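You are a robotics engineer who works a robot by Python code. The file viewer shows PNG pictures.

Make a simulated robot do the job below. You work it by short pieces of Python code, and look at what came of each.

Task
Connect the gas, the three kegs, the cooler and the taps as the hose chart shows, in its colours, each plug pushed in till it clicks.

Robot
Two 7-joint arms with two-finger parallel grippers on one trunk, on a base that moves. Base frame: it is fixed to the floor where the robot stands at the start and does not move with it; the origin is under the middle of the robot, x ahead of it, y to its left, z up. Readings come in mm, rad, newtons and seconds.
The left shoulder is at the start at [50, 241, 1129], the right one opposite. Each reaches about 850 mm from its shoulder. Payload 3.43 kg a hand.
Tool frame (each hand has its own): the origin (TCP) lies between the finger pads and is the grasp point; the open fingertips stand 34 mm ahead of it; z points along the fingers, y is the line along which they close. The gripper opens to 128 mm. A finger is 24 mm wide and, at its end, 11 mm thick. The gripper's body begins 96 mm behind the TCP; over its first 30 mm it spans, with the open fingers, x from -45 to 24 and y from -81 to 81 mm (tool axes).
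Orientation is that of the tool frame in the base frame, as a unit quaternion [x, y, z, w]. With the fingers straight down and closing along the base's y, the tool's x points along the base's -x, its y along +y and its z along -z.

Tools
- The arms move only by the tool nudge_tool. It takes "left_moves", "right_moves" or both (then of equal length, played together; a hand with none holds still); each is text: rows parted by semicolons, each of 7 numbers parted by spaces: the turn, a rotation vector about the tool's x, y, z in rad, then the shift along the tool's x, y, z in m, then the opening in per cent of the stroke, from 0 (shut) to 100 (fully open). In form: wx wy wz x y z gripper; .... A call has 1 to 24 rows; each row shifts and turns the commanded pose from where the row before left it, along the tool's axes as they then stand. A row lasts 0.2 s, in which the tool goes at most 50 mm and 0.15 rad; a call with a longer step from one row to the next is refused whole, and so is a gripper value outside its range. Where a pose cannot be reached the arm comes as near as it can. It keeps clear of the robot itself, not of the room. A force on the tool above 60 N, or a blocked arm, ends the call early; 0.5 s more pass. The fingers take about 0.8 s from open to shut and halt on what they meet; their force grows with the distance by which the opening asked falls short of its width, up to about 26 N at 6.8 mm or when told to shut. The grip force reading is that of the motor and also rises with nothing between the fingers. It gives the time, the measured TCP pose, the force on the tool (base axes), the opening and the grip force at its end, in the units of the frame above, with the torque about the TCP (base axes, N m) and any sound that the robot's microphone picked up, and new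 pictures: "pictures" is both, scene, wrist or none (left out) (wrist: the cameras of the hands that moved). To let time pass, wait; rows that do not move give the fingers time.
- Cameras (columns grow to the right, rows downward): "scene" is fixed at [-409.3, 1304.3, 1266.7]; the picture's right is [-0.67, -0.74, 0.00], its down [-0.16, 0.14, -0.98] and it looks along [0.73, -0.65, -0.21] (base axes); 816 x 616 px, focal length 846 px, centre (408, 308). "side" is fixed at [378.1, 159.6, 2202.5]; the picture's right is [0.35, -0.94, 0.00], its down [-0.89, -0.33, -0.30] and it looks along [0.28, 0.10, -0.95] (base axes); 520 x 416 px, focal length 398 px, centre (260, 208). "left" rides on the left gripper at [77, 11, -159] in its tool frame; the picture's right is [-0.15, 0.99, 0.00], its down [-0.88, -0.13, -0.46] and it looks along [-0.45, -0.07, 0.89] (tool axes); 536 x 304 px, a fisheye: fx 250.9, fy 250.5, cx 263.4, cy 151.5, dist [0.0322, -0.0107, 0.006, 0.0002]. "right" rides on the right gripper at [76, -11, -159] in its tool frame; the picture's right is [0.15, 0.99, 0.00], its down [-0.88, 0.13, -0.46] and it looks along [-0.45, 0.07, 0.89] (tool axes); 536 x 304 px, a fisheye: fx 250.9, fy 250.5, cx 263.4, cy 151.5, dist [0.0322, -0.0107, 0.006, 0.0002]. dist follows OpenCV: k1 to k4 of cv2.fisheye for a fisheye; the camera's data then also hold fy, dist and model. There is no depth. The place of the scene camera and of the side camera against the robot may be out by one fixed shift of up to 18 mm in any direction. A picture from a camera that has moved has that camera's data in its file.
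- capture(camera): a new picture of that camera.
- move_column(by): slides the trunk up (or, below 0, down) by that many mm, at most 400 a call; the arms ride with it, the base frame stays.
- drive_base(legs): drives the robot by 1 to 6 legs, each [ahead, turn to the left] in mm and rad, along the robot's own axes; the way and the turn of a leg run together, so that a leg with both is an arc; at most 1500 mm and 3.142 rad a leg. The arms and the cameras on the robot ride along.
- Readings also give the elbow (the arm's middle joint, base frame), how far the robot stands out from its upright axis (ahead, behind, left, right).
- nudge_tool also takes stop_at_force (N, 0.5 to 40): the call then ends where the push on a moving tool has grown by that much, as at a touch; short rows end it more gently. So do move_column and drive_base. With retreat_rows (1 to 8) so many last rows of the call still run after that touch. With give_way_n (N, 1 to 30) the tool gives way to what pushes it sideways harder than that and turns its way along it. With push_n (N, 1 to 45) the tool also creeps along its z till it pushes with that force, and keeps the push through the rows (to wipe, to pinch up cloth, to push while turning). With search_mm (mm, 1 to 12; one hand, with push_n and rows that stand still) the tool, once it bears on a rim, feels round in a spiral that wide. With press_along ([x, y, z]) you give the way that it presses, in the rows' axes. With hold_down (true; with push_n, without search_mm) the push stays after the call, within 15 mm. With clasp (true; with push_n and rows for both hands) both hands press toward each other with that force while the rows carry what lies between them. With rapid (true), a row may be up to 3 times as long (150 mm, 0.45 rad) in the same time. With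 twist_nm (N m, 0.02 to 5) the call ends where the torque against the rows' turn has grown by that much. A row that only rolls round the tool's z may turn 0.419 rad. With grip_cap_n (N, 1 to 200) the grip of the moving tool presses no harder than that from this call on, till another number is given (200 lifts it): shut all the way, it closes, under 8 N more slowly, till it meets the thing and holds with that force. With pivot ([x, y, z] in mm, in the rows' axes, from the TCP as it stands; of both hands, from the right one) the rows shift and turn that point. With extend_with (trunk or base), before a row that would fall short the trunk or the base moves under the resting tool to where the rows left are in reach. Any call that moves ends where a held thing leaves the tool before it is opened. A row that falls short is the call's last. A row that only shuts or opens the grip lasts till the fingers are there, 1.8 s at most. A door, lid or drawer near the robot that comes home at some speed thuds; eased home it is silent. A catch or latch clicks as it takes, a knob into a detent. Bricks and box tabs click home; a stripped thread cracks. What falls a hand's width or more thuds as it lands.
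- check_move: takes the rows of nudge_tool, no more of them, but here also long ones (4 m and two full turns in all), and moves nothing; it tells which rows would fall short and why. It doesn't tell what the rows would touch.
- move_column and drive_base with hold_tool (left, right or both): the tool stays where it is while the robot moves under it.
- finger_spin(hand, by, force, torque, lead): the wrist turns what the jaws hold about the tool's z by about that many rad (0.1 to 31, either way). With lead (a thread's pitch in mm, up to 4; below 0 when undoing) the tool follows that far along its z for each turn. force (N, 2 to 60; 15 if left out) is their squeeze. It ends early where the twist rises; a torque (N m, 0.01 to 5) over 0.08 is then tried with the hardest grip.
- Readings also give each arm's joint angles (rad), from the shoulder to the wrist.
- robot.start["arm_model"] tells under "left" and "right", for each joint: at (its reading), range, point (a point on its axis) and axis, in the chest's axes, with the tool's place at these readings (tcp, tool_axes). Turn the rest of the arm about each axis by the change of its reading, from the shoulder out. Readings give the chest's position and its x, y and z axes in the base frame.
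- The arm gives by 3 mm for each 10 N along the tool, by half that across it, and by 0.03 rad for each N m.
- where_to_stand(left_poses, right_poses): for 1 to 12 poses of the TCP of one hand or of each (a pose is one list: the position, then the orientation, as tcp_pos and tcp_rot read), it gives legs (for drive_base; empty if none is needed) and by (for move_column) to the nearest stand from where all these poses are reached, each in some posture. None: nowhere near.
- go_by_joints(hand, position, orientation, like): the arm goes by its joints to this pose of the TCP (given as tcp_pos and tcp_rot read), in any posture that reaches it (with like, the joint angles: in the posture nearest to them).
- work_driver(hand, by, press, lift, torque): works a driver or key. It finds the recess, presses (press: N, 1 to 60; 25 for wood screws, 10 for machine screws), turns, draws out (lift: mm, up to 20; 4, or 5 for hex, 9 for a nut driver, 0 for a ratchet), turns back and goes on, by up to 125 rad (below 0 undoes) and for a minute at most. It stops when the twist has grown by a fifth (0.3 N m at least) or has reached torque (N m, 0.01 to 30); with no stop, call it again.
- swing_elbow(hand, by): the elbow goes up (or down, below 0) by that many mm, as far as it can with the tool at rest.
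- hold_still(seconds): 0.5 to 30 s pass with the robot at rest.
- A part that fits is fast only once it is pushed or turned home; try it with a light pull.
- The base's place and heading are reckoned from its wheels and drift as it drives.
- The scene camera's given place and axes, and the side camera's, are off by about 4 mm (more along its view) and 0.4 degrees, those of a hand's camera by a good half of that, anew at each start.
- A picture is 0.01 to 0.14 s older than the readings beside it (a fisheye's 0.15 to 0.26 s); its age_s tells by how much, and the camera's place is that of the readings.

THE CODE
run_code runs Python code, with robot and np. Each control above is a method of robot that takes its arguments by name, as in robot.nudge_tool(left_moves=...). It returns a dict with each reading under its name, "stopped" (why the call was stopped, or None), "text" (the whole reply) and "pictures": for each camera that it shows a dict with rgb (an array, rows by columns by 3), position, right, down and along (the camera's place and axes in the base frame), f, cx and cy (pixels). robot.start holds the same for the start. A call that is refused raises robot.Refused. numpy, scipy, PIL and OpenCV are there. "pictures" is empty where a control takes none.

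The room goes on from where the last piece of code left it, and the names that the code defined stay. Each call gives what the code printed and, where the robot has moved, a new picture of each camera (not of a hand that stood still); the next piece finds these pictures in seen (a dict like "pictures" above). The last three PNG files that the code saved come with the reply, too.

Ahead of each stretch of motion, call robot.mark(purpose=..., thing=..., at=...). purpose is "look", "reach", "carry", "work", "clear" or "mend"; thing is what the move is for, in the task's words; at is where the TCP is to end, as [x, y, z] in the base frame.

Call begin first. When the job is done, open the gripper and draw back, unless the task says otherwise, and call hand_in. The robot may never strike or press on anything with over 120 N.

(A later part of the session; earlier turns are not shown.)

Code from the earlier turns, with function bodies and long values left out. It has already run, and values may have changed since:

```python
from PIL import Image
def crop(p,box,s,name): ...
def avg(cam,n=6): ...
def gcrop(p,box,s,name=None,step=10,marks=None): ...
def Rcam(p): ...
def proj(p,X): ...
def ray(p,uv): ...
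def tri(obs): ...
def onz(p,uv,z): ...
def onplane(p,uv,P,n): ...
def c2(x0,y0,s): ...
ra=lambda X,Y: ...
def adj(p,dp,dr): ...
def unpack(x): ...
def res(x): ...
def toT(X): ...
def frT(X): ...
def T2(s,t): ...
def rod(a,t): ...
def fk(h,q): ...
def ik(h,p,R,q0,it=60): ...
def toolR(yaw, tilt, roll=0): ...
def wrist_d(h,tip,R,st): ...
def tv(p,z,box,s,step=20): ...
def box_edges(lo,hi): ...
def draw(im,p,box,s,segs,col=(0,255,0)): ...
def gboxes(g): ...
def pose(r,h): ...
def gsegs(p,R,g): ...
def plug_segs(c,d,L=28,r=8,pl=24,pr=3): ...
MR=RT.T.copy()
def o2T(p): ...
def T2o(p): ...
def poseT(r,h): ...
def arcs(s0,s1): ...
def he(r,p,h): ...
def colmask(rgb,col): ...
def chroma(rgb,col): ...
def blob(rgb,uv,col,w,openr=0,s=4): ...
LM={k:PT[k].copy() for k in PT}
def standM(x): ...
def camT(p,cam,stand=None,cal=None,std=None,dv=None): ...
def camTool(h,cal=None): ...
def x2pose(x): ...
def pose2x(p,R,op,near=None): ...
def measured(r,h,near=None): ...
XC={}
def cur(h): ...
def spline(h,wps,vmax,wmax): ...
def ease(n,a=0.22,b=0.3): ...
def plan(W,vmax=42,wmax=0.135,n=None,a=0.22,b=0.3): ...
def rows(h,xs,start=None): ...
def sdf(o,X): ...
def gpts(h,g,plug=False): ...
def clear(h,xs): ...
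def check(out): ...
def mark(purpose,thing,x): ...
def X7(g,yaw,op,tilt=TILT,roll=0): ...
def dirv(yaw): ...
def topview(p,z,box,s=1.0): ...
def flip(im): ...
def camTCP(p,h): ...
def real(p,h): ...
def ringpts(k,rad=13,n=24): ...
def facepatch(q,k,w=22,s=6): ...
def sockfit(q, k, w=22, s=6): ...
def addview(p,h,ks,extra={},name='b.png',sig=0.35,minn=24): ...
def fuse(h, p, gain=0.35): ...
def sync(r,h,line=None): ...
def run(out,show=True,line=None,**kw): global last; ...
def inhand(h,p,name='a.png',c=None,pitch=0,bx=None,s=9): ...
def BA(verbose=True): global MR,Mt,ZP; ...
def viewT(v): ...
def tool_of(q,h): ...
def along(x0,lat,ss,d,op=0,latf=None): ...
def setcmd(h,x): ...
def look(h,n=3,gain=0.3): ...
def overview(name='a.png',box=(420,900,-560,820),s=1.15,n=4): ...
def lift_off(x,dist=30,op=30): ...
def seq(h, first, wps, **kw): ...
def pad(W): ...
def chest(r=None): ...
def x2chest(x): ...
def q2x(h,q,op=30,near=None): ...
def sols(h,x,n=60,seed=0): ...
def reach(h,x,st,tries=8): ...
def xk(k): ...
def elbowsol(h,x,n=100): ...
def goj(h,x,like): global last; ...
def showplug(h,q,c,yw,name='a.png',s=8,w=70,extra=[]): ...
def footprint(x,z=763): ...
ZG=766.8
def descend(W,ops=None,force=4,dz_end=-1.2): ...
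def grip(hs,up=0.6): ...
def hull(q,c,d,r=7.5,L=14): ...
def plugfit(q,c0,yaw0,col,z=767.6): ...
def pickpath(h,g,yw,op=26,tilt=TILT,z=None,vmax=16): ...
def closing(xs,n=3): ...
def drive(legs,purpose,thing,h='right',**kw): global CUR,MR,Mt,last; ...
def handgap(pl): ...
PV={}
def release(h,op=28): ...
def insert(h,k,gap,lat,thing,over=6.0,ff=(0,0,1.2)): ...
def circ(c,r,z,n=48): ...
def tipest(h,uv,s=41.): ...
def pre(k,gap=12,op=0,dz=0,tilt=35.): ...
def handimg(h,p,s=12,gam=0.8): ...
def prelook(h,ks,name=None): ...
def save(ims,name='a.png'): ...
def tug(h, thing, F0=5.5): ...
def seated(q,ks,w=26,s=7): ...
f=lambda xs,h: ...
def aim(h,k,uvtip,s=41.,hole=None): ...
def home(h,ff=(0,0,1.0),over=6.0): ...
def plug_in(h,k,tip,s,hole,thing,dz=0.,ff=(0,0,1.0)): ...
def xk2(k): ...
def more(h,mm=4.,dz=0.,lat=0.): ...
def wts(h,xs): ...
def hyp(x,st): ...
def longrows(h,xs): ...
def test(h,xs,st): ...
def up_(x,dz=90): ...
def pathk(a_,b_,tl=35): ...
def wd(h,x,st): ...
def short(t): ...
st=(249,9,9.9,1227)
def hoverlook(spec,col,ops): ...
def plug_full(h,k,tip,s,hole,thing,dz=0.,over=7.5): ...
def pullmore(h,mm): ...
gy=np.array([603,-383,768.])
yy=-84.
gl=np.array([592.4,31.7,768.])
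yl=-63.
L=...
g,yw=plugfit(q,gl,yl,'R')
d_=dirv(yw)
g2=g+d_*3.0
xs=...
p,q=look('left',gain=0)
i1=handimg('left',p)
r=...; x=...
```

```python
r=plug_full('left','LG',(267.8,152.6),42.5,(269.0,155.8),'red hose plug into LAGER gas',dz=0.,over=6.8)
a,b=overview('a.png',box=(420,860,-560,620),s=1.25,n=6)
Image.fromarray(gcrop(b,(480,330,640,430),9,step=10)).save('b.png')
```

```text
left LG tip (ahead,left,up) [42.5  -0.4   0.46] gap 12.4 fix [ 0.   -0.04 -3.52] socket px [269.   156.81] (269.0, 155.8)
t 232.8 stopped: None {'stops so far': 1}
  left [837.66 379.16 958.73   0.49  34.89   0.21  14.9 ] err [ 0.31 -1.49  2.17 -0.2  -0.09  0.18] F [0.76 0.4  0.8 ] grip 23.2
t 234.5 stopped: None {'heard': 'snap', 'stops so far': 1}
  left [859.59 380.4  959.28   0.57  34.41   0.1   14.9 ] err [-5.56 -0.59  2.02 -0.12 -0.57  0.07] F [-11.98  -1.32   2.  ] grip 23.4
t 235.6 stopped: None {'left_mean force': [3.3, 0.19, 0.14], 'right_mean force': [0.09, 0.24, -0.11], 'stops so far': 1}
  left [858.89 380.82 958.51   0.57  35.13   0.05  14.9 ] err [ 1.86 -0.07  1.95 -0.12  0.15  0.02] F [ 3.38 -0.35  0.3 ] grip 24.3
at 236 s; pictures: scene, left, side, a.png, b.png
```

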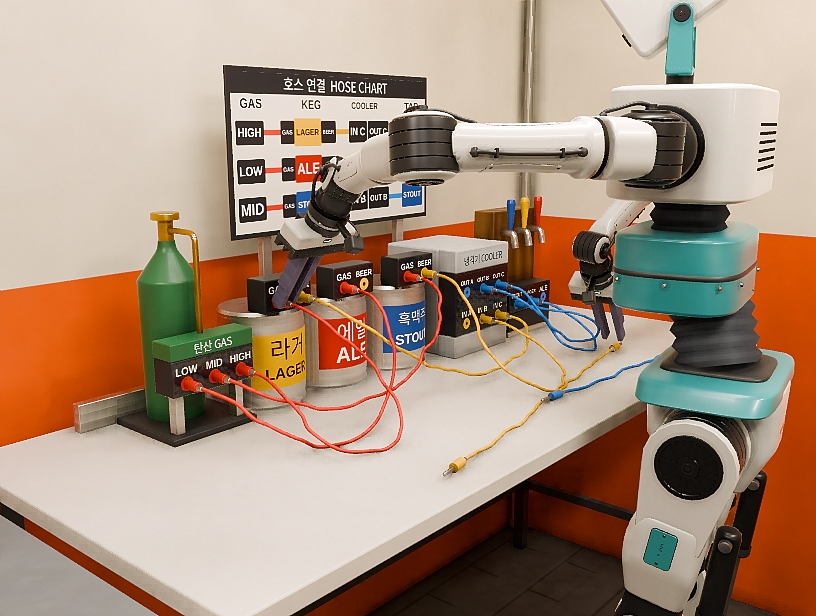

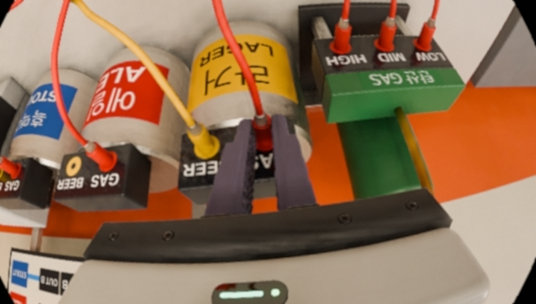

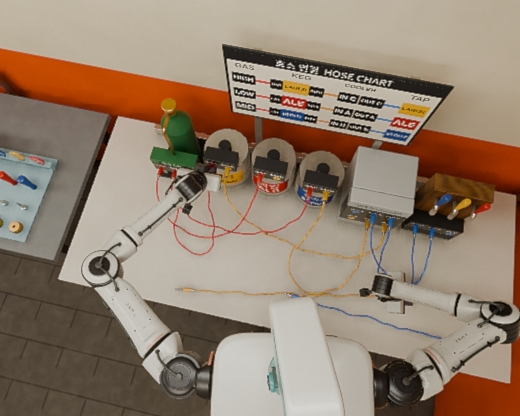

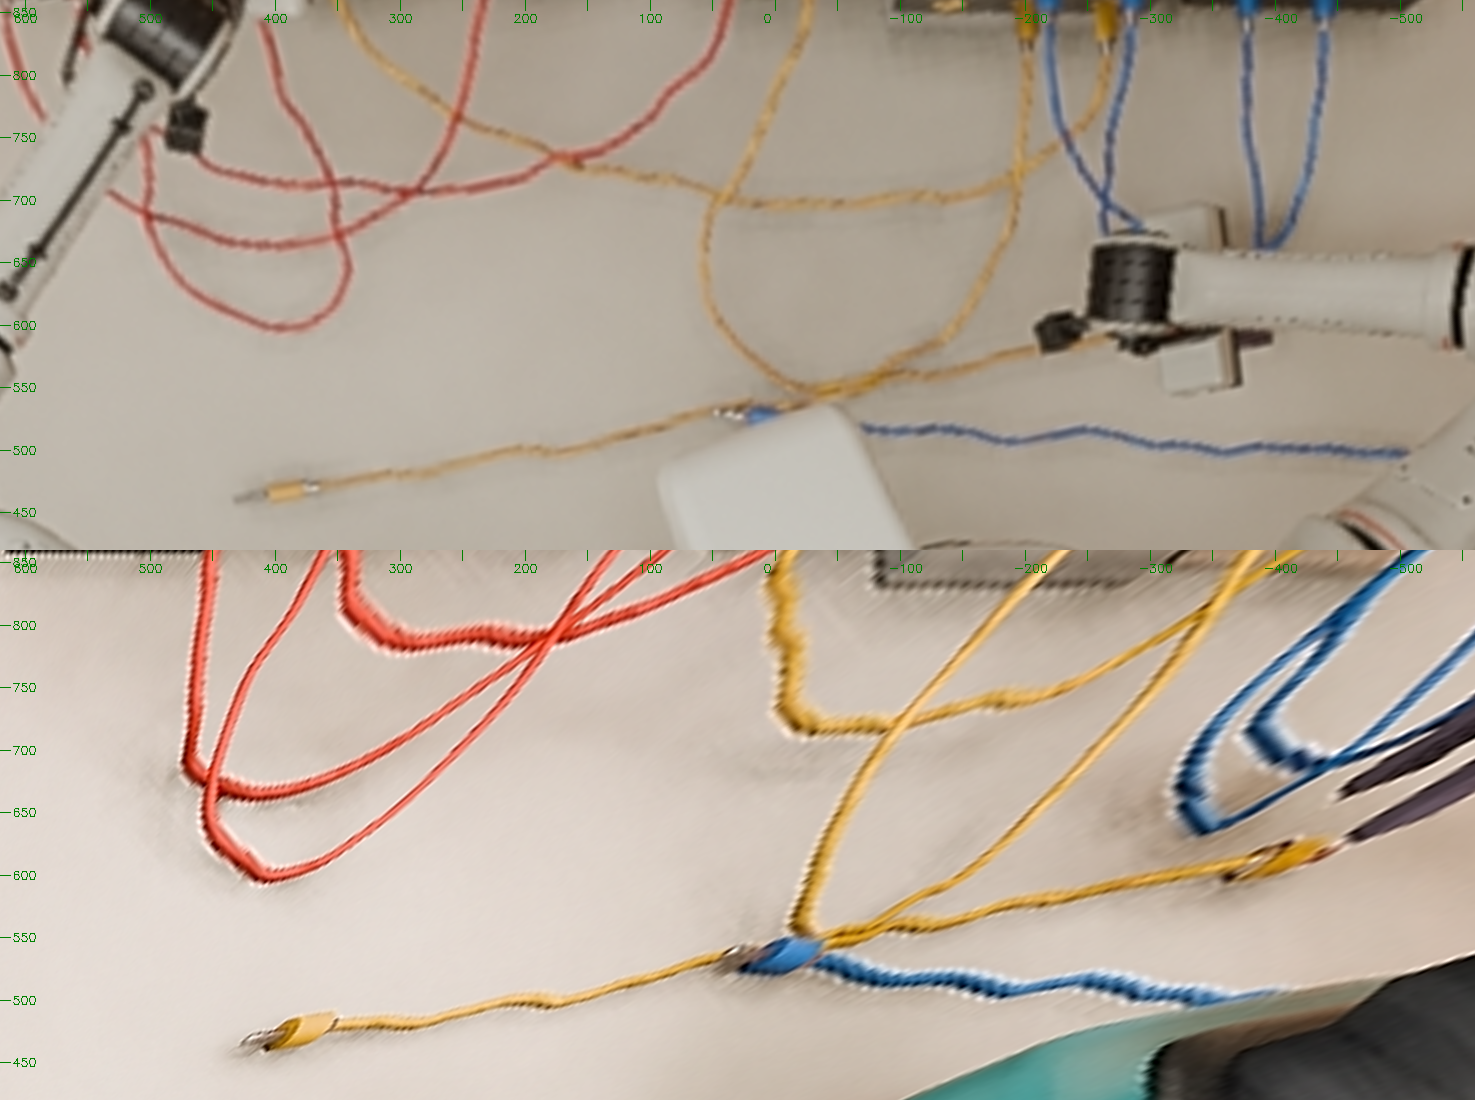

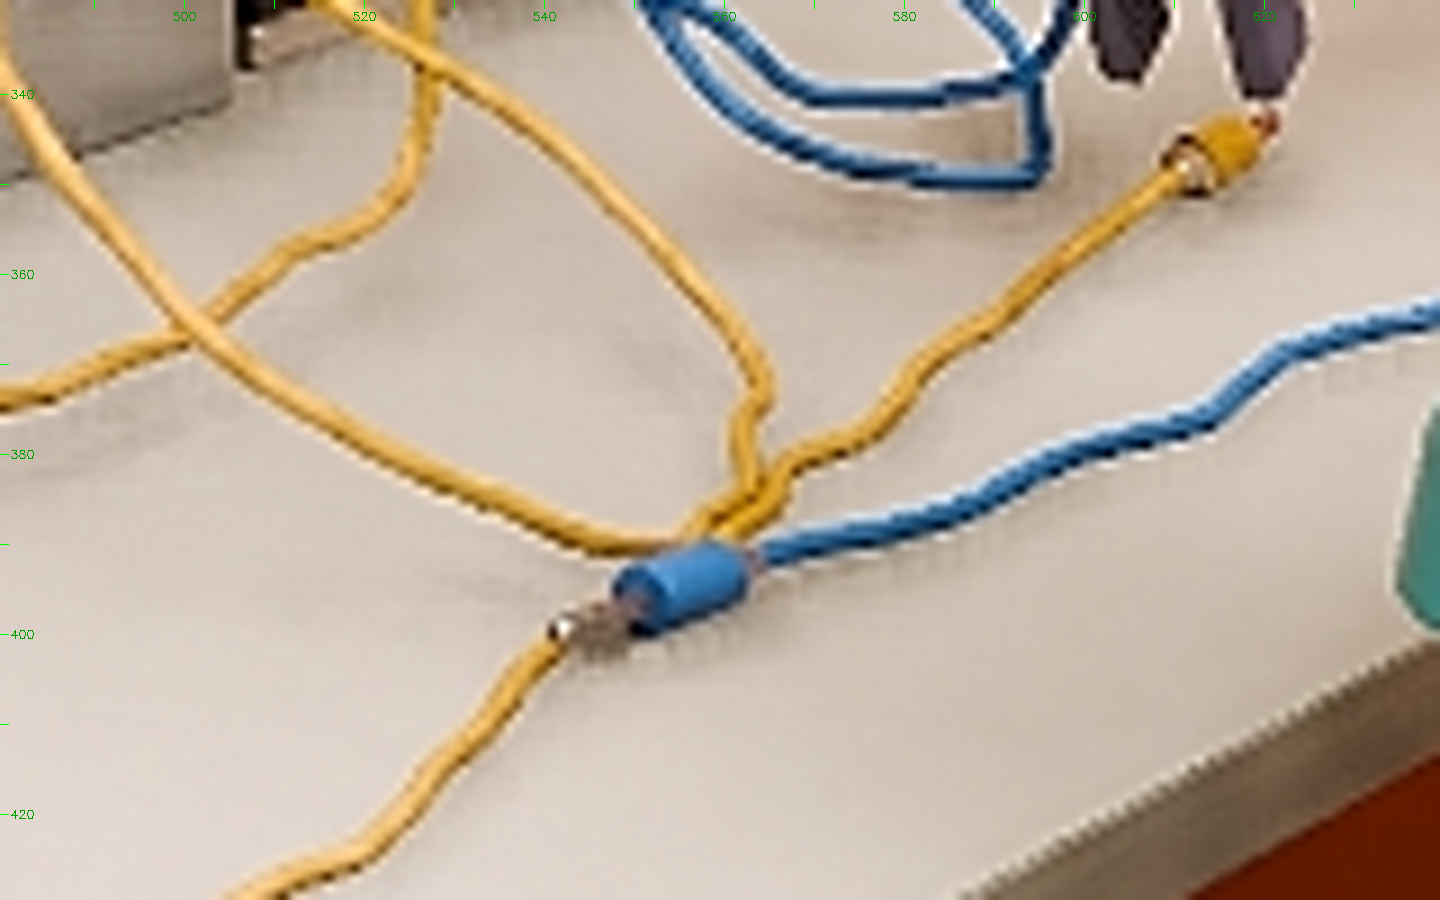

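```python
gl=np.array([468,390,768.]); yl=98.
hl=X7(gl-dirv(yl)*10+[0,0,22],yl,26)
rl=release('left')
L=seq('left',rl,[lift_off(rl[-1],36,28),X7([735,410,970],18,27),X7([590,425,865],62,26),X7([495,388,812],90,26),hl])
check({'left':L}); print([wd('left',x,st) for x in L])
t=robot.check_move(left_moves=rows('left',L)[0])['text']
if 'every row' in t:
    mark('clear','red hose plug in LAGER gas',L[1]); run({'left':L[:2]})
    mark('reach','yellow hose for ALE beer to IN A',L[-1]); r=run({'left':L[2:]})
    G=hoverlook({'left':(gl,yl),'right':(gy,yy)},'Y',{'left':26,'right':24})
```

```text
left 19 rows {'finger': (5.1, 'headL', 0), 'body': (103.1, 'pipe', 0), 'cam': (182.5, 'headL', 0)}
every row is in reach
[465, 465, 456, 441, 413, 373, 341, 319, 305, 299, 297, 298, 298, 298, 302, 306, 312, 316, 319]
t 236.6 stopped: None {'left_mean force': [1.34, 0.11, -0.18], 'right_mean force': [-0.03, 0.17, 0.09], 'stops so far': 1}
  left [856.69 381.72 958.81   0.57  35.13   0.05  28.7 ] err [-0.34  0.83  2.25 -0.12  0.15  0.02] F [0.05 0.4  0.6 ] grip 0.1
t 240.5 stopped: None {'stops so far': 1}
  left [469.3  378.89 790.87  97.8   35.31  -0.05  26.8 ] err [-0.09 -1.21  0.87 -0.2   0.31 -0.05] F [ 0.84 -0.52 -0.3 ] grip 0.0
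plug [465.99 385.57  99.89] score 15.1
box (np.int64(193), np.int64(40), np.int64(333), np.int64(180)) scale 5
plug [ 604.27 -382.07  -83.35] score 27.5
box (np.int64(195), np.int64(37), np.int64(335), np.int64(177)) scale 5
at 240 s; pictures: scene, left, side, a.png
```

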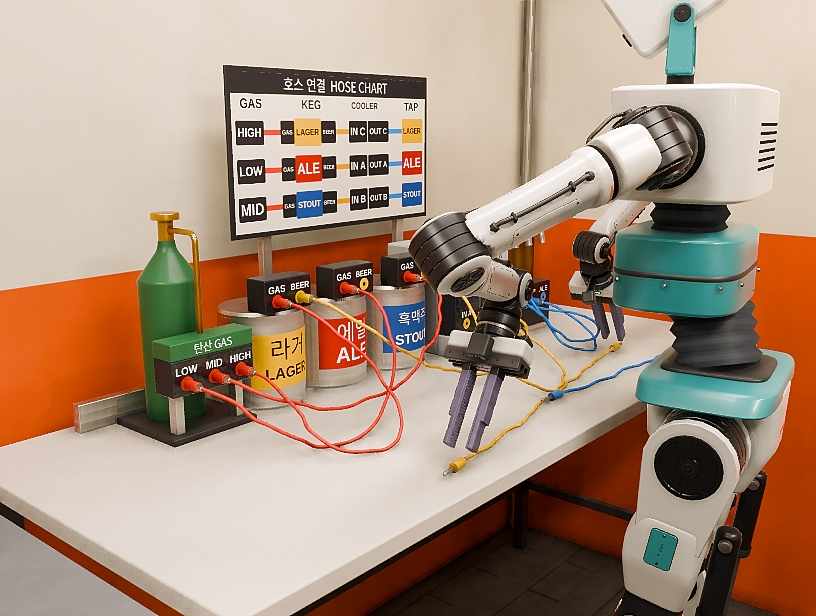

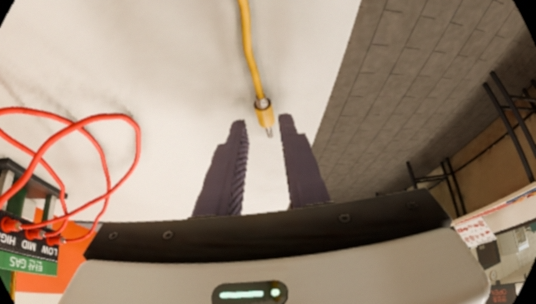

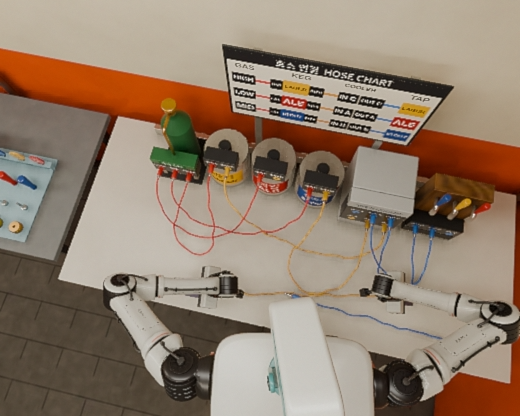

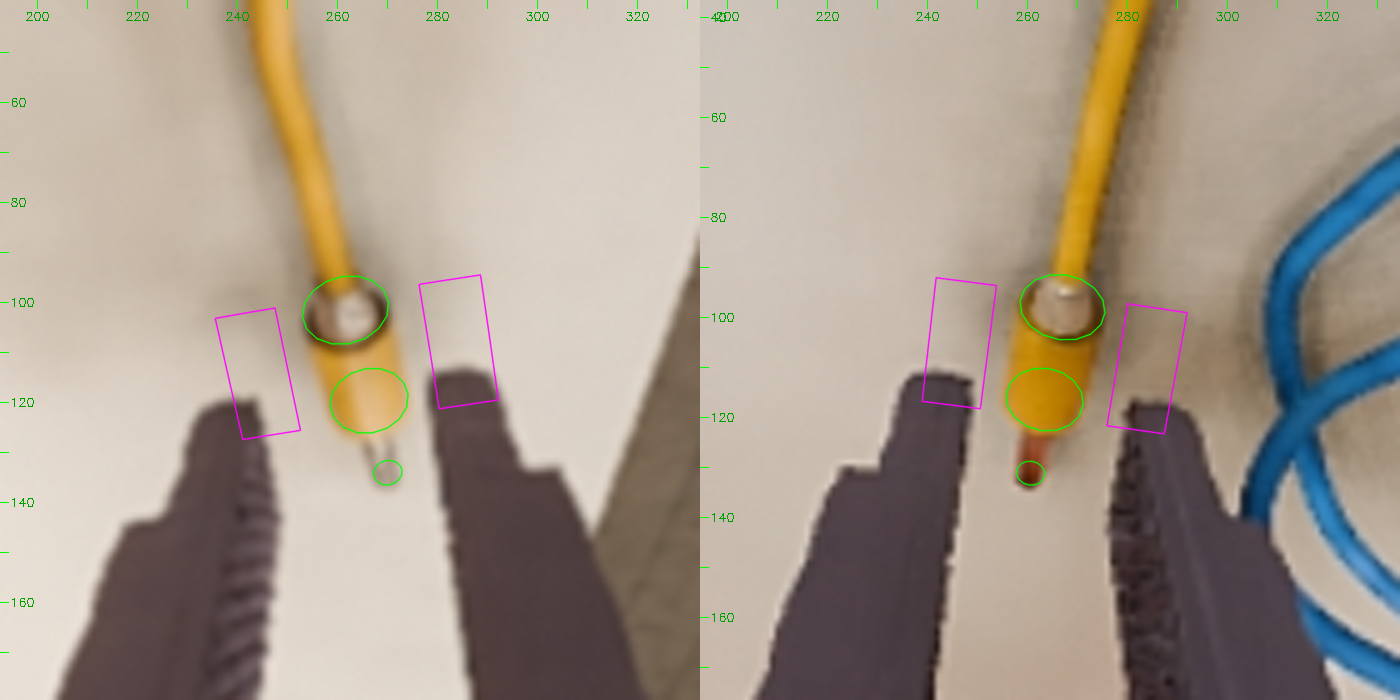

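```python
gL,yL=G['left']; gR,yR=G['right']; yL=99.
gL2=gL+dirv(yL)*3.0; gR2=gR+dirv(yR)*1.0
mark('reach','yellow hose for ALE beer to IN A',X7([*gL2[:2],ZG],yL,26))
r=descend({'left':(gL2,yL),'right':(gR2,yR)},{'left':26,'right':24},dz_end=-0.6)
print({h:XC[h] for h in XC})
M={h:measured(r,h,XC[h]) for h in XC}
if all(M[h][2]<768.3 for h in M):
    o={}
    for h in M:
        x=cur(h); x[2]+=(-0.2 if r['stopped'] else 0.3); x[6]=0; o[h]=np.array([x]*3)
    r=run(o)
ims=[]
for h in ('left','right'):
    p,q=look(h,gain=0); ims.append(handimg(h,p))
save(ims,'a.png')
```

```text
t 243.0 stopped: None {'stops so far': 1}
  left [465.41 388.35 767.06  99.08  35.26  -0.02  26.8 ] err [-0.11 -0.18  0.86  0.08  0.18 -0.02] F [-0.67 -0.52  0.1 ] grip 0.0
  right [ 605.66 -382.74  766.73  -83.5    34.87   -0.27   25.  ] err [ 1.28  0.32  0.53 -0.15 -0.09 -0.27] F [-0.85  0.42  0.  ] grip 0.1
{'left': array([465.52, 388.53, 766.2 ,  99.  ,  35.08,   0.  ,  26.  ]), 'right': array([ 604.39, -383.06,  766.2 ,  -83.35,   34.96,    0.  ,   24.  ])}
t 244.2 stopped: None {'left_mean force': [0.19, 0.36, 0.2], 'right_mean force': [0.05, 0.04, 0.26], 'stops so far': 1}
  left [465.39 388.25 766.96  99.08  35.26  -0.02  14.3 ] err [-0.12 -0.28  0.46  0.08  0.18 -0.02] F [-0.95  0.43 -0.3 ] grip 26.0
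  right [ 605.66 -382.74  766.63  -83.5    34.87   -0.27   14.3 ] err [ 1.28  0.32  0.13 -0.15 -0.09 -0.27] F [ 0.25  0.37 -0.4 ] grip 26.1
left nominal tip [268.   151.44]
right nominal tip [257.75 149.62]
at 244 s; pictures: scene, right, left, side, a.png
```

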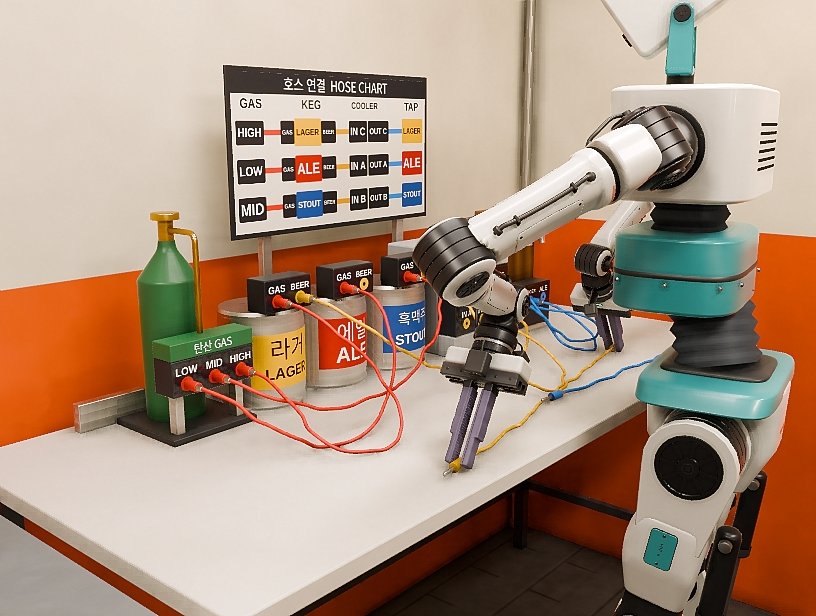

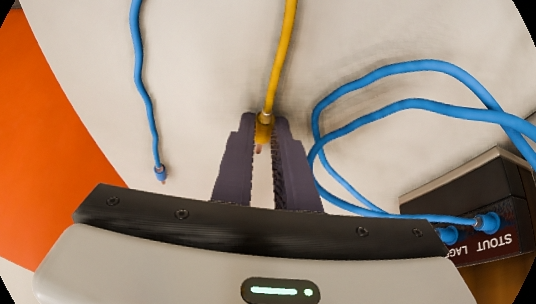

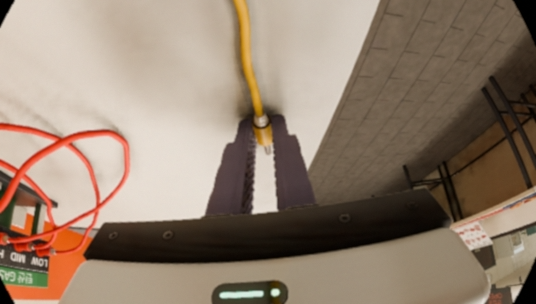

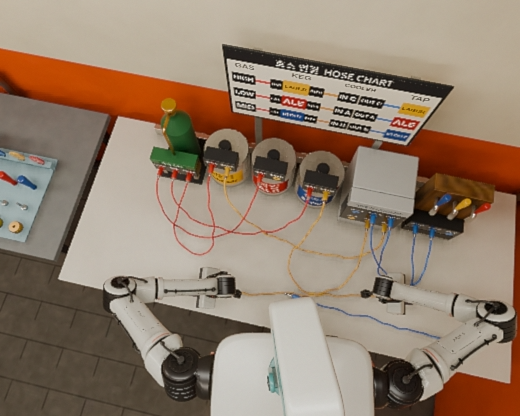

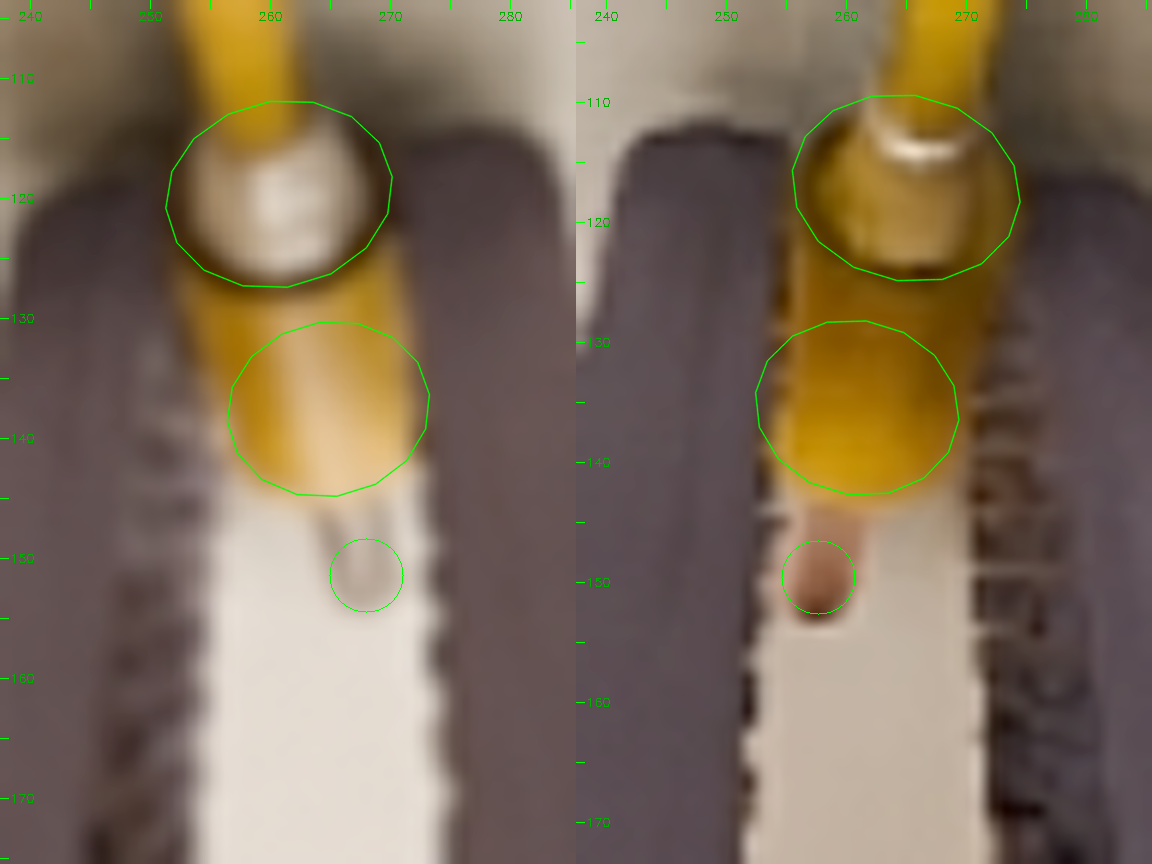

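```python
W={'left':[X7([468,384,815],97,0),X7([500,365,890],82,0),X7([625,250,985],35,0),X7([750,163,975],5,0),pre('AB',14)],
   'right':[X7([598,-376,812],-82,0),X7([610,-335,880],-72,0),X7([675,-190,915],-32,0),X7([735,-128,856],-4,0),pre('IA',14)]}
pl=plan(W,vmax=40); check(pl); print(handgap(pl))
print([round(np.linalg.norm(a_[:3]-b_[:3])) for a_,b_ in zip(pl['left'],pl['right'])]); print([wd('right',x,st) for x in pl['right']]); print([wd('left',x,st) for x in pl['left']])
t=robot.check_move(left_moves=longrows('left',list(pl['left'][1::2])+[pre('AB',14),pre('AB',-34)]),right_moves=longrows('right',list(pl['right'][1::2])+[pre('IA',14),pre('IA',-34)]))['text']; print(t)
```

```text
left 21 rows {'finger': (46.7, 'headA', 20), 'body': (128.2, 'headS', 20), 'cam': (221.7, 'headS', 20)}
right 21 rows {'finger': (48.2, 'cooler', 20), 'body': (107.2, 'cooler', 20), 'cam': (208.6, 'cooler', 20)}
every row is in reach
152.6
[782, 777, 769, 750, 720, 687, 651, 612, 571, 529, 489, 451, 411, 370, 337, 318, 314, 312, 311, 311, 311]
[333, 319, 302, 281, 261, 252, 247, 244, 243, 244, 246, 249, 254, 264, 278, 293, 306, 319, 330, 338, 343]
[325, 312, 296, 277, 258, 247, 240, 236, 237, 241, 248, 259, 273, 293, 318, 342, 365, 384, 400, 412, 419]
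every row is in reach
at 244 s; pictures: scene, side
```

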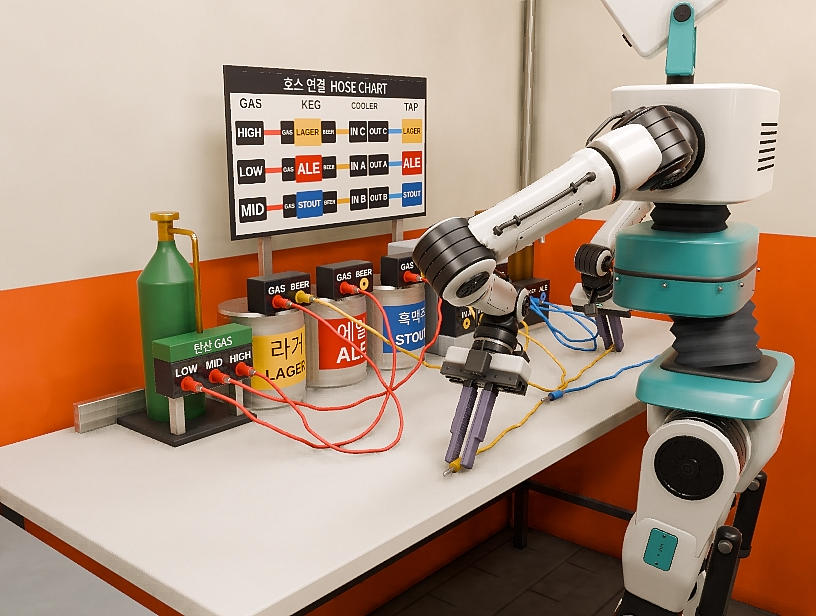

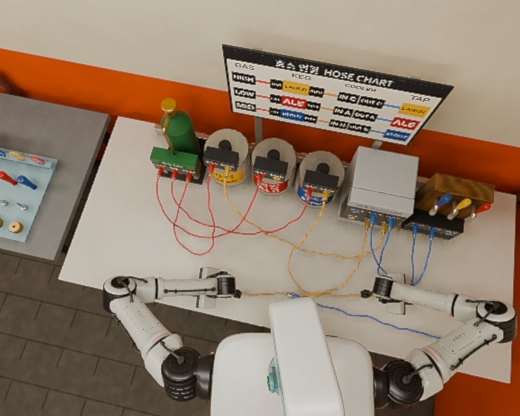

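```python
W={'left':[X7([470,384,815],97,0),X7([520,372,890],82,0),X7([660,295,990],40,0),X7([755,172,980],6,0),pre('AB',14)],
   'right':[X7([598,-376,812],-82,0),X7([615,-345,880],-72,0),X7([690,-235,925],-38,0),X7([740,-131,862],-5,0),pre('IA',14)]}
pl=plan(W,vmax=40); check(pl)
t=robot.check_move(**{h+'_moves':rows(h,xs[:24])[0] for h,xs in pl.items()})['text']
if 'every row' in t:
    mark('carry','yellow hose for ALE beer to IN A',pl['left'][-1]); r=run(pl)
    il=prelook('left',['AB']); ir=prelook('right',['IA']); BA(); save([il,ir],'a.png')
```

```text
left 20 rows {'finger': (46.7, 'headA', 19), 'body': (128.2, 'headS', 19), 'cam': (221.7, 'headS', 19)}
right 20 rows {'finger': (48.2, 'cooler', 19), 'body': (107.2, 'cooler', 19), 'cam': (208.6, 'cooler', 19)}
every row is in reach
t 248.5 stopped: None {'stops so far': 1}
  left [816.29 156.33 959.64   1.04  34.91   0.04  14.2 ] err [ 0.76  0.41  0.43  0.34 -0.09  0.04] F [ 0.34 -0.45 -0.3 ] grip 25.9
  right [ 777.85 -126.32  834.83    0.06   34.87   -0.01   14.3 ] err [ 1.56  0.16  0.91  0.06 -0.13 -0.01] F [-0.44 -0.24  0.  ] grip 25.7
  AB (array([2.63, 0.51]), np.float64(12.63), 35)
left nominal tip [268.   151.44]
  IA (array([-0.26,  0.6 ]), np.float64(11.78), 34)
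right nominal tip [257.75 149.62]
cost 79.8 n 848 ZP 769.13 dv [-0.06  0.3  -0.1   0.11  0.11  0.24]
left [ 1.   -0.73 -1.38 -2.05  0.22 -3.84]
right [-0.52  0.48 -0.48 -1.97  3.44  0.72]
{0: array([0., 0., 0.]), 1: array([-3.2 , -0.96,  0.08]), 2: array([-0., -0.,  0.]), 3: array([-4.34, -1.71, -3.48]), 4: array([-4.09, -1.09, -3.37]), 5: array([-3.17, -2.75, -0.32])}
at 249 s; pictures: scene, right, left, side, a.png
```

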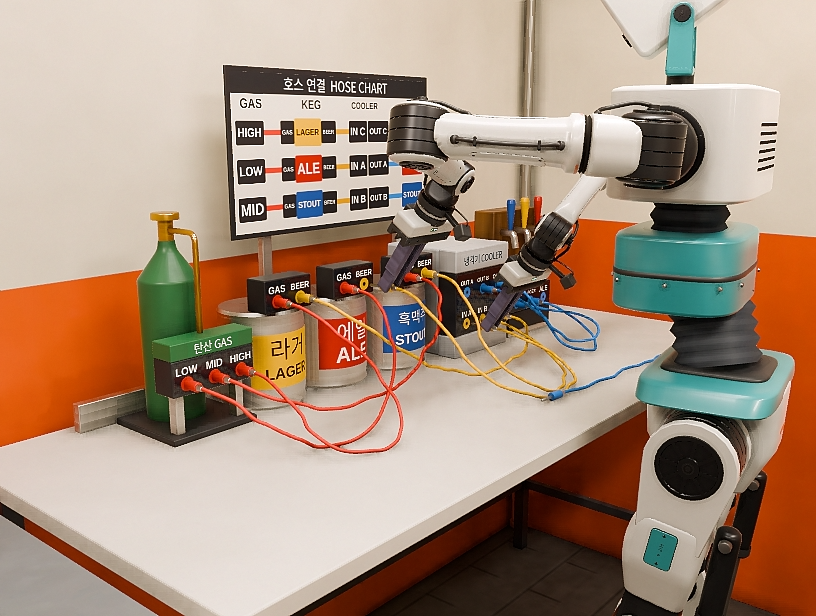

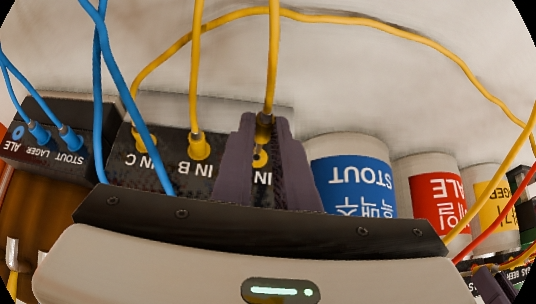

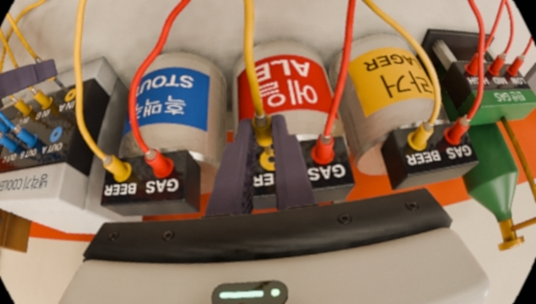

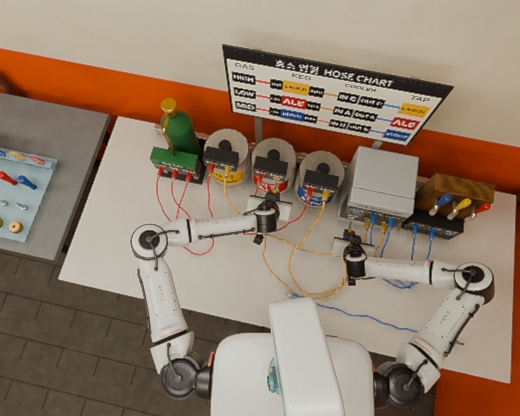

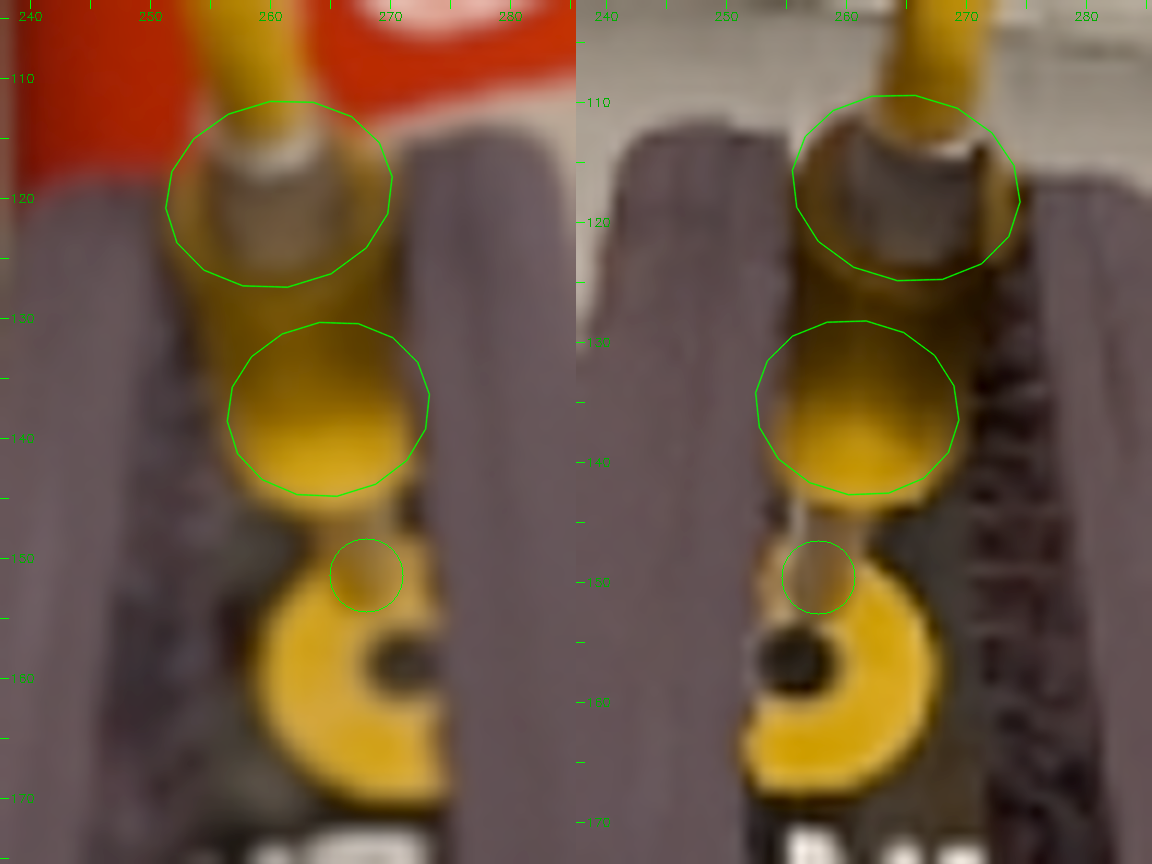

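```python
r=plug_full('left','AB',(267.8,152.4),42.4,(271.2,158.8),'yellow hose plug into ALE beer',dz=0.,over=7.0)
ir=prelook('right',['IA']); BA(False); save([ir],'a.png'); print(proj(viewT(PV['right']),LM['IA'])[0])
```

```text
left AB tip (ahead,left,up) [42.4  -0.45  0.27] gap 12.6 fix [-0.03  2.12 -0.18] socket px [271.56 158.92] (271.2, 158.8)
t 250.5 stopped: None {'stops so far': 1}
  left [836.52 158.43 958.53   0.47  34.88   0.07  14.2 ] err [-0.41  0.03 -0.56 -0.25 -0.08  0.05] F [-1.14 -0.96 -1.  ] grip 26.2
t 252.3 stopped: None {'heard': 'snap', 'stops so far': 1}
  left [859.67 157.27 958.86   0.37  34.05   0.16  14.3 ] err [-5.26 -1.48 -0.93 -0.36 -0.91  0.15] F [-10.87  -0.54  -1.  ] grip 25.7
t 253.4 stopped: None {'left_mean force': [3.21, -0.65, -2.63], 'right_mean force': [0.02, 0.07, -0.51], 'stops so far': 1}
  left [859.58 157.31 958.63   0.37  34.88   0.1   14.3 ] err [ 2.6  -1.34 -0.46 -0.36 -0.08  0.09] F [ 3.58 -0.38 -2.4 ] grip 26.2
  IA (array([-0.07,  0.27]), np.float64(11.81), 35)
right nominal tip [257.7 149.6]
[256.42 156.93]
at 253 s; pictures: scene, left, side, a.png
```

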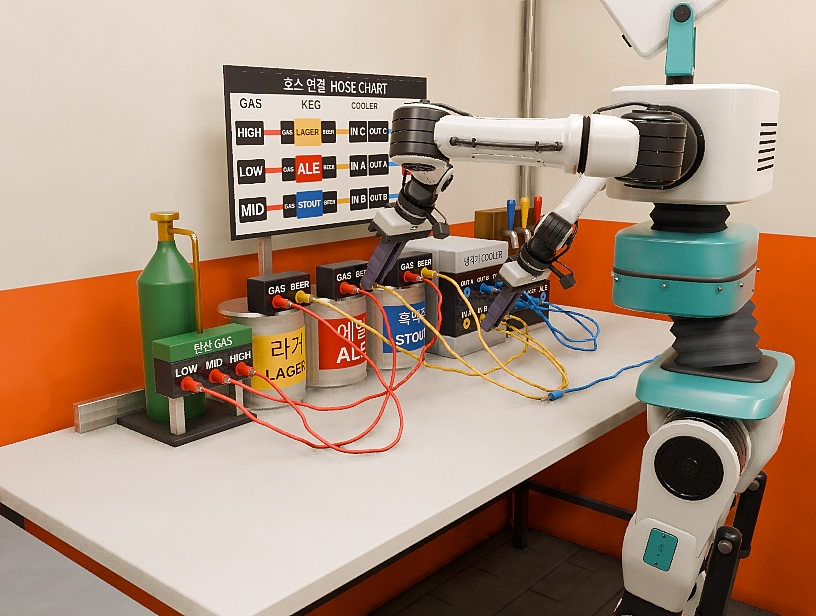

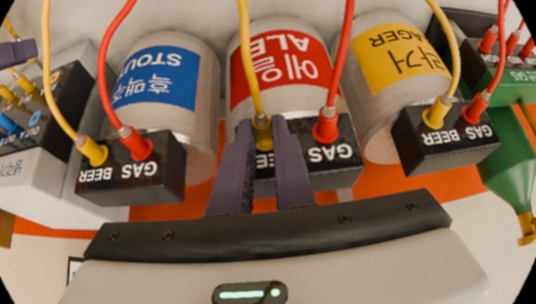

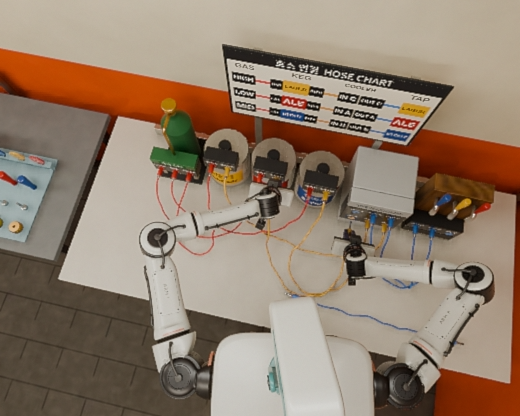

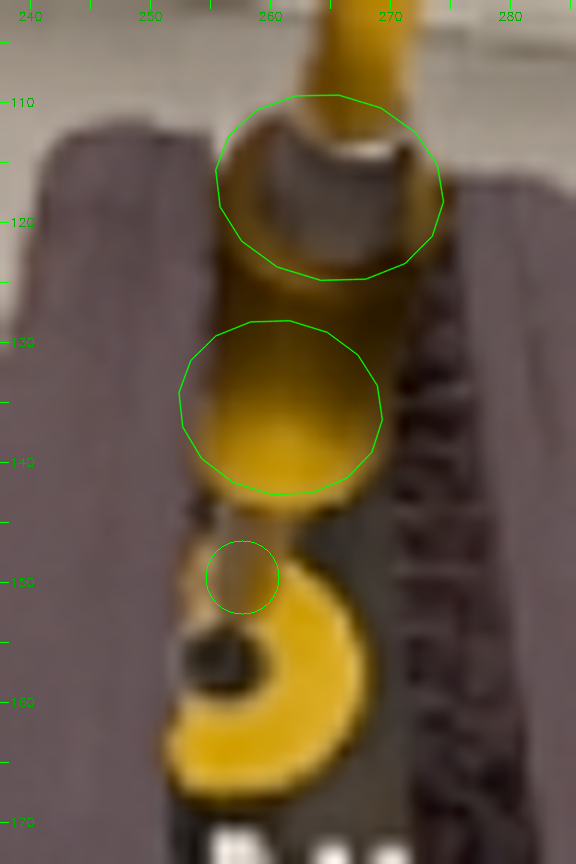

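```python
r=plug_full('right','IA',(257.6,150.8),42.0,(256.1,156.7),'yellow hose plug into IN A',dz=0.3,over=7.5)
F=(MR@np.array(r['right_ft_force']))[0]
if r.get('right_mean force') and F<2.8: r=pullmore('right',2.0)
a,b=overview('a.png',box=(420,860,-600,400),s=1.4,n=6)
Image.fromarray(gcrop(b,(480,330,640,430),9,step=10)).save('b.png')
Image.fromarray(gcrop(a,(265,255,365,320),14,step=10)).save('c.png')
```

```text
right IA tip (ahead,left,up) [42.    0.08  0.79] gap 13.2 fix [ 0.    0.11 -1.49] socket px [256.42 156.93] (256.1, 156.7)
t 255.0 stopped: None {'stops so far': 1}
  right [ 798.56 -125.46  834.09   -0.16   34.76    0.03   14.3 ] err [ 0.42  1.04  0.73 -0.05 -0.17  0.02] F [-0.18 -0.58 -0.1 ] grip 26.2
t 256.9 stopped: None {'heard': 'snap', 'stops so far': 1}
  right [ 820.58 -126.53  834.34    0.06   33.68    0.04   14.3 ] err [-6.06 -0.03  0.28  0.16 -1.26  0.03] F [-12.47  -2.65   3.6 ] grip 25.6
t 258.0 stopped: None {'left_mean force': [3.69, -1.69, -1.62], 'right_mean force': [2.01, 0.33, 0.87], 'stops so far': 1}
  right [ 820.91 -126.57  834.47    0.09   34.99    0.06   14.3 ] err [ 3.   -0.07  1.1   0.19  0.05  0.05] F [ 3.14 -0.63  0.5 ] grip 25.8
at 258 s; pictures: scene, right, side, a.png, b.png, c.png
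```

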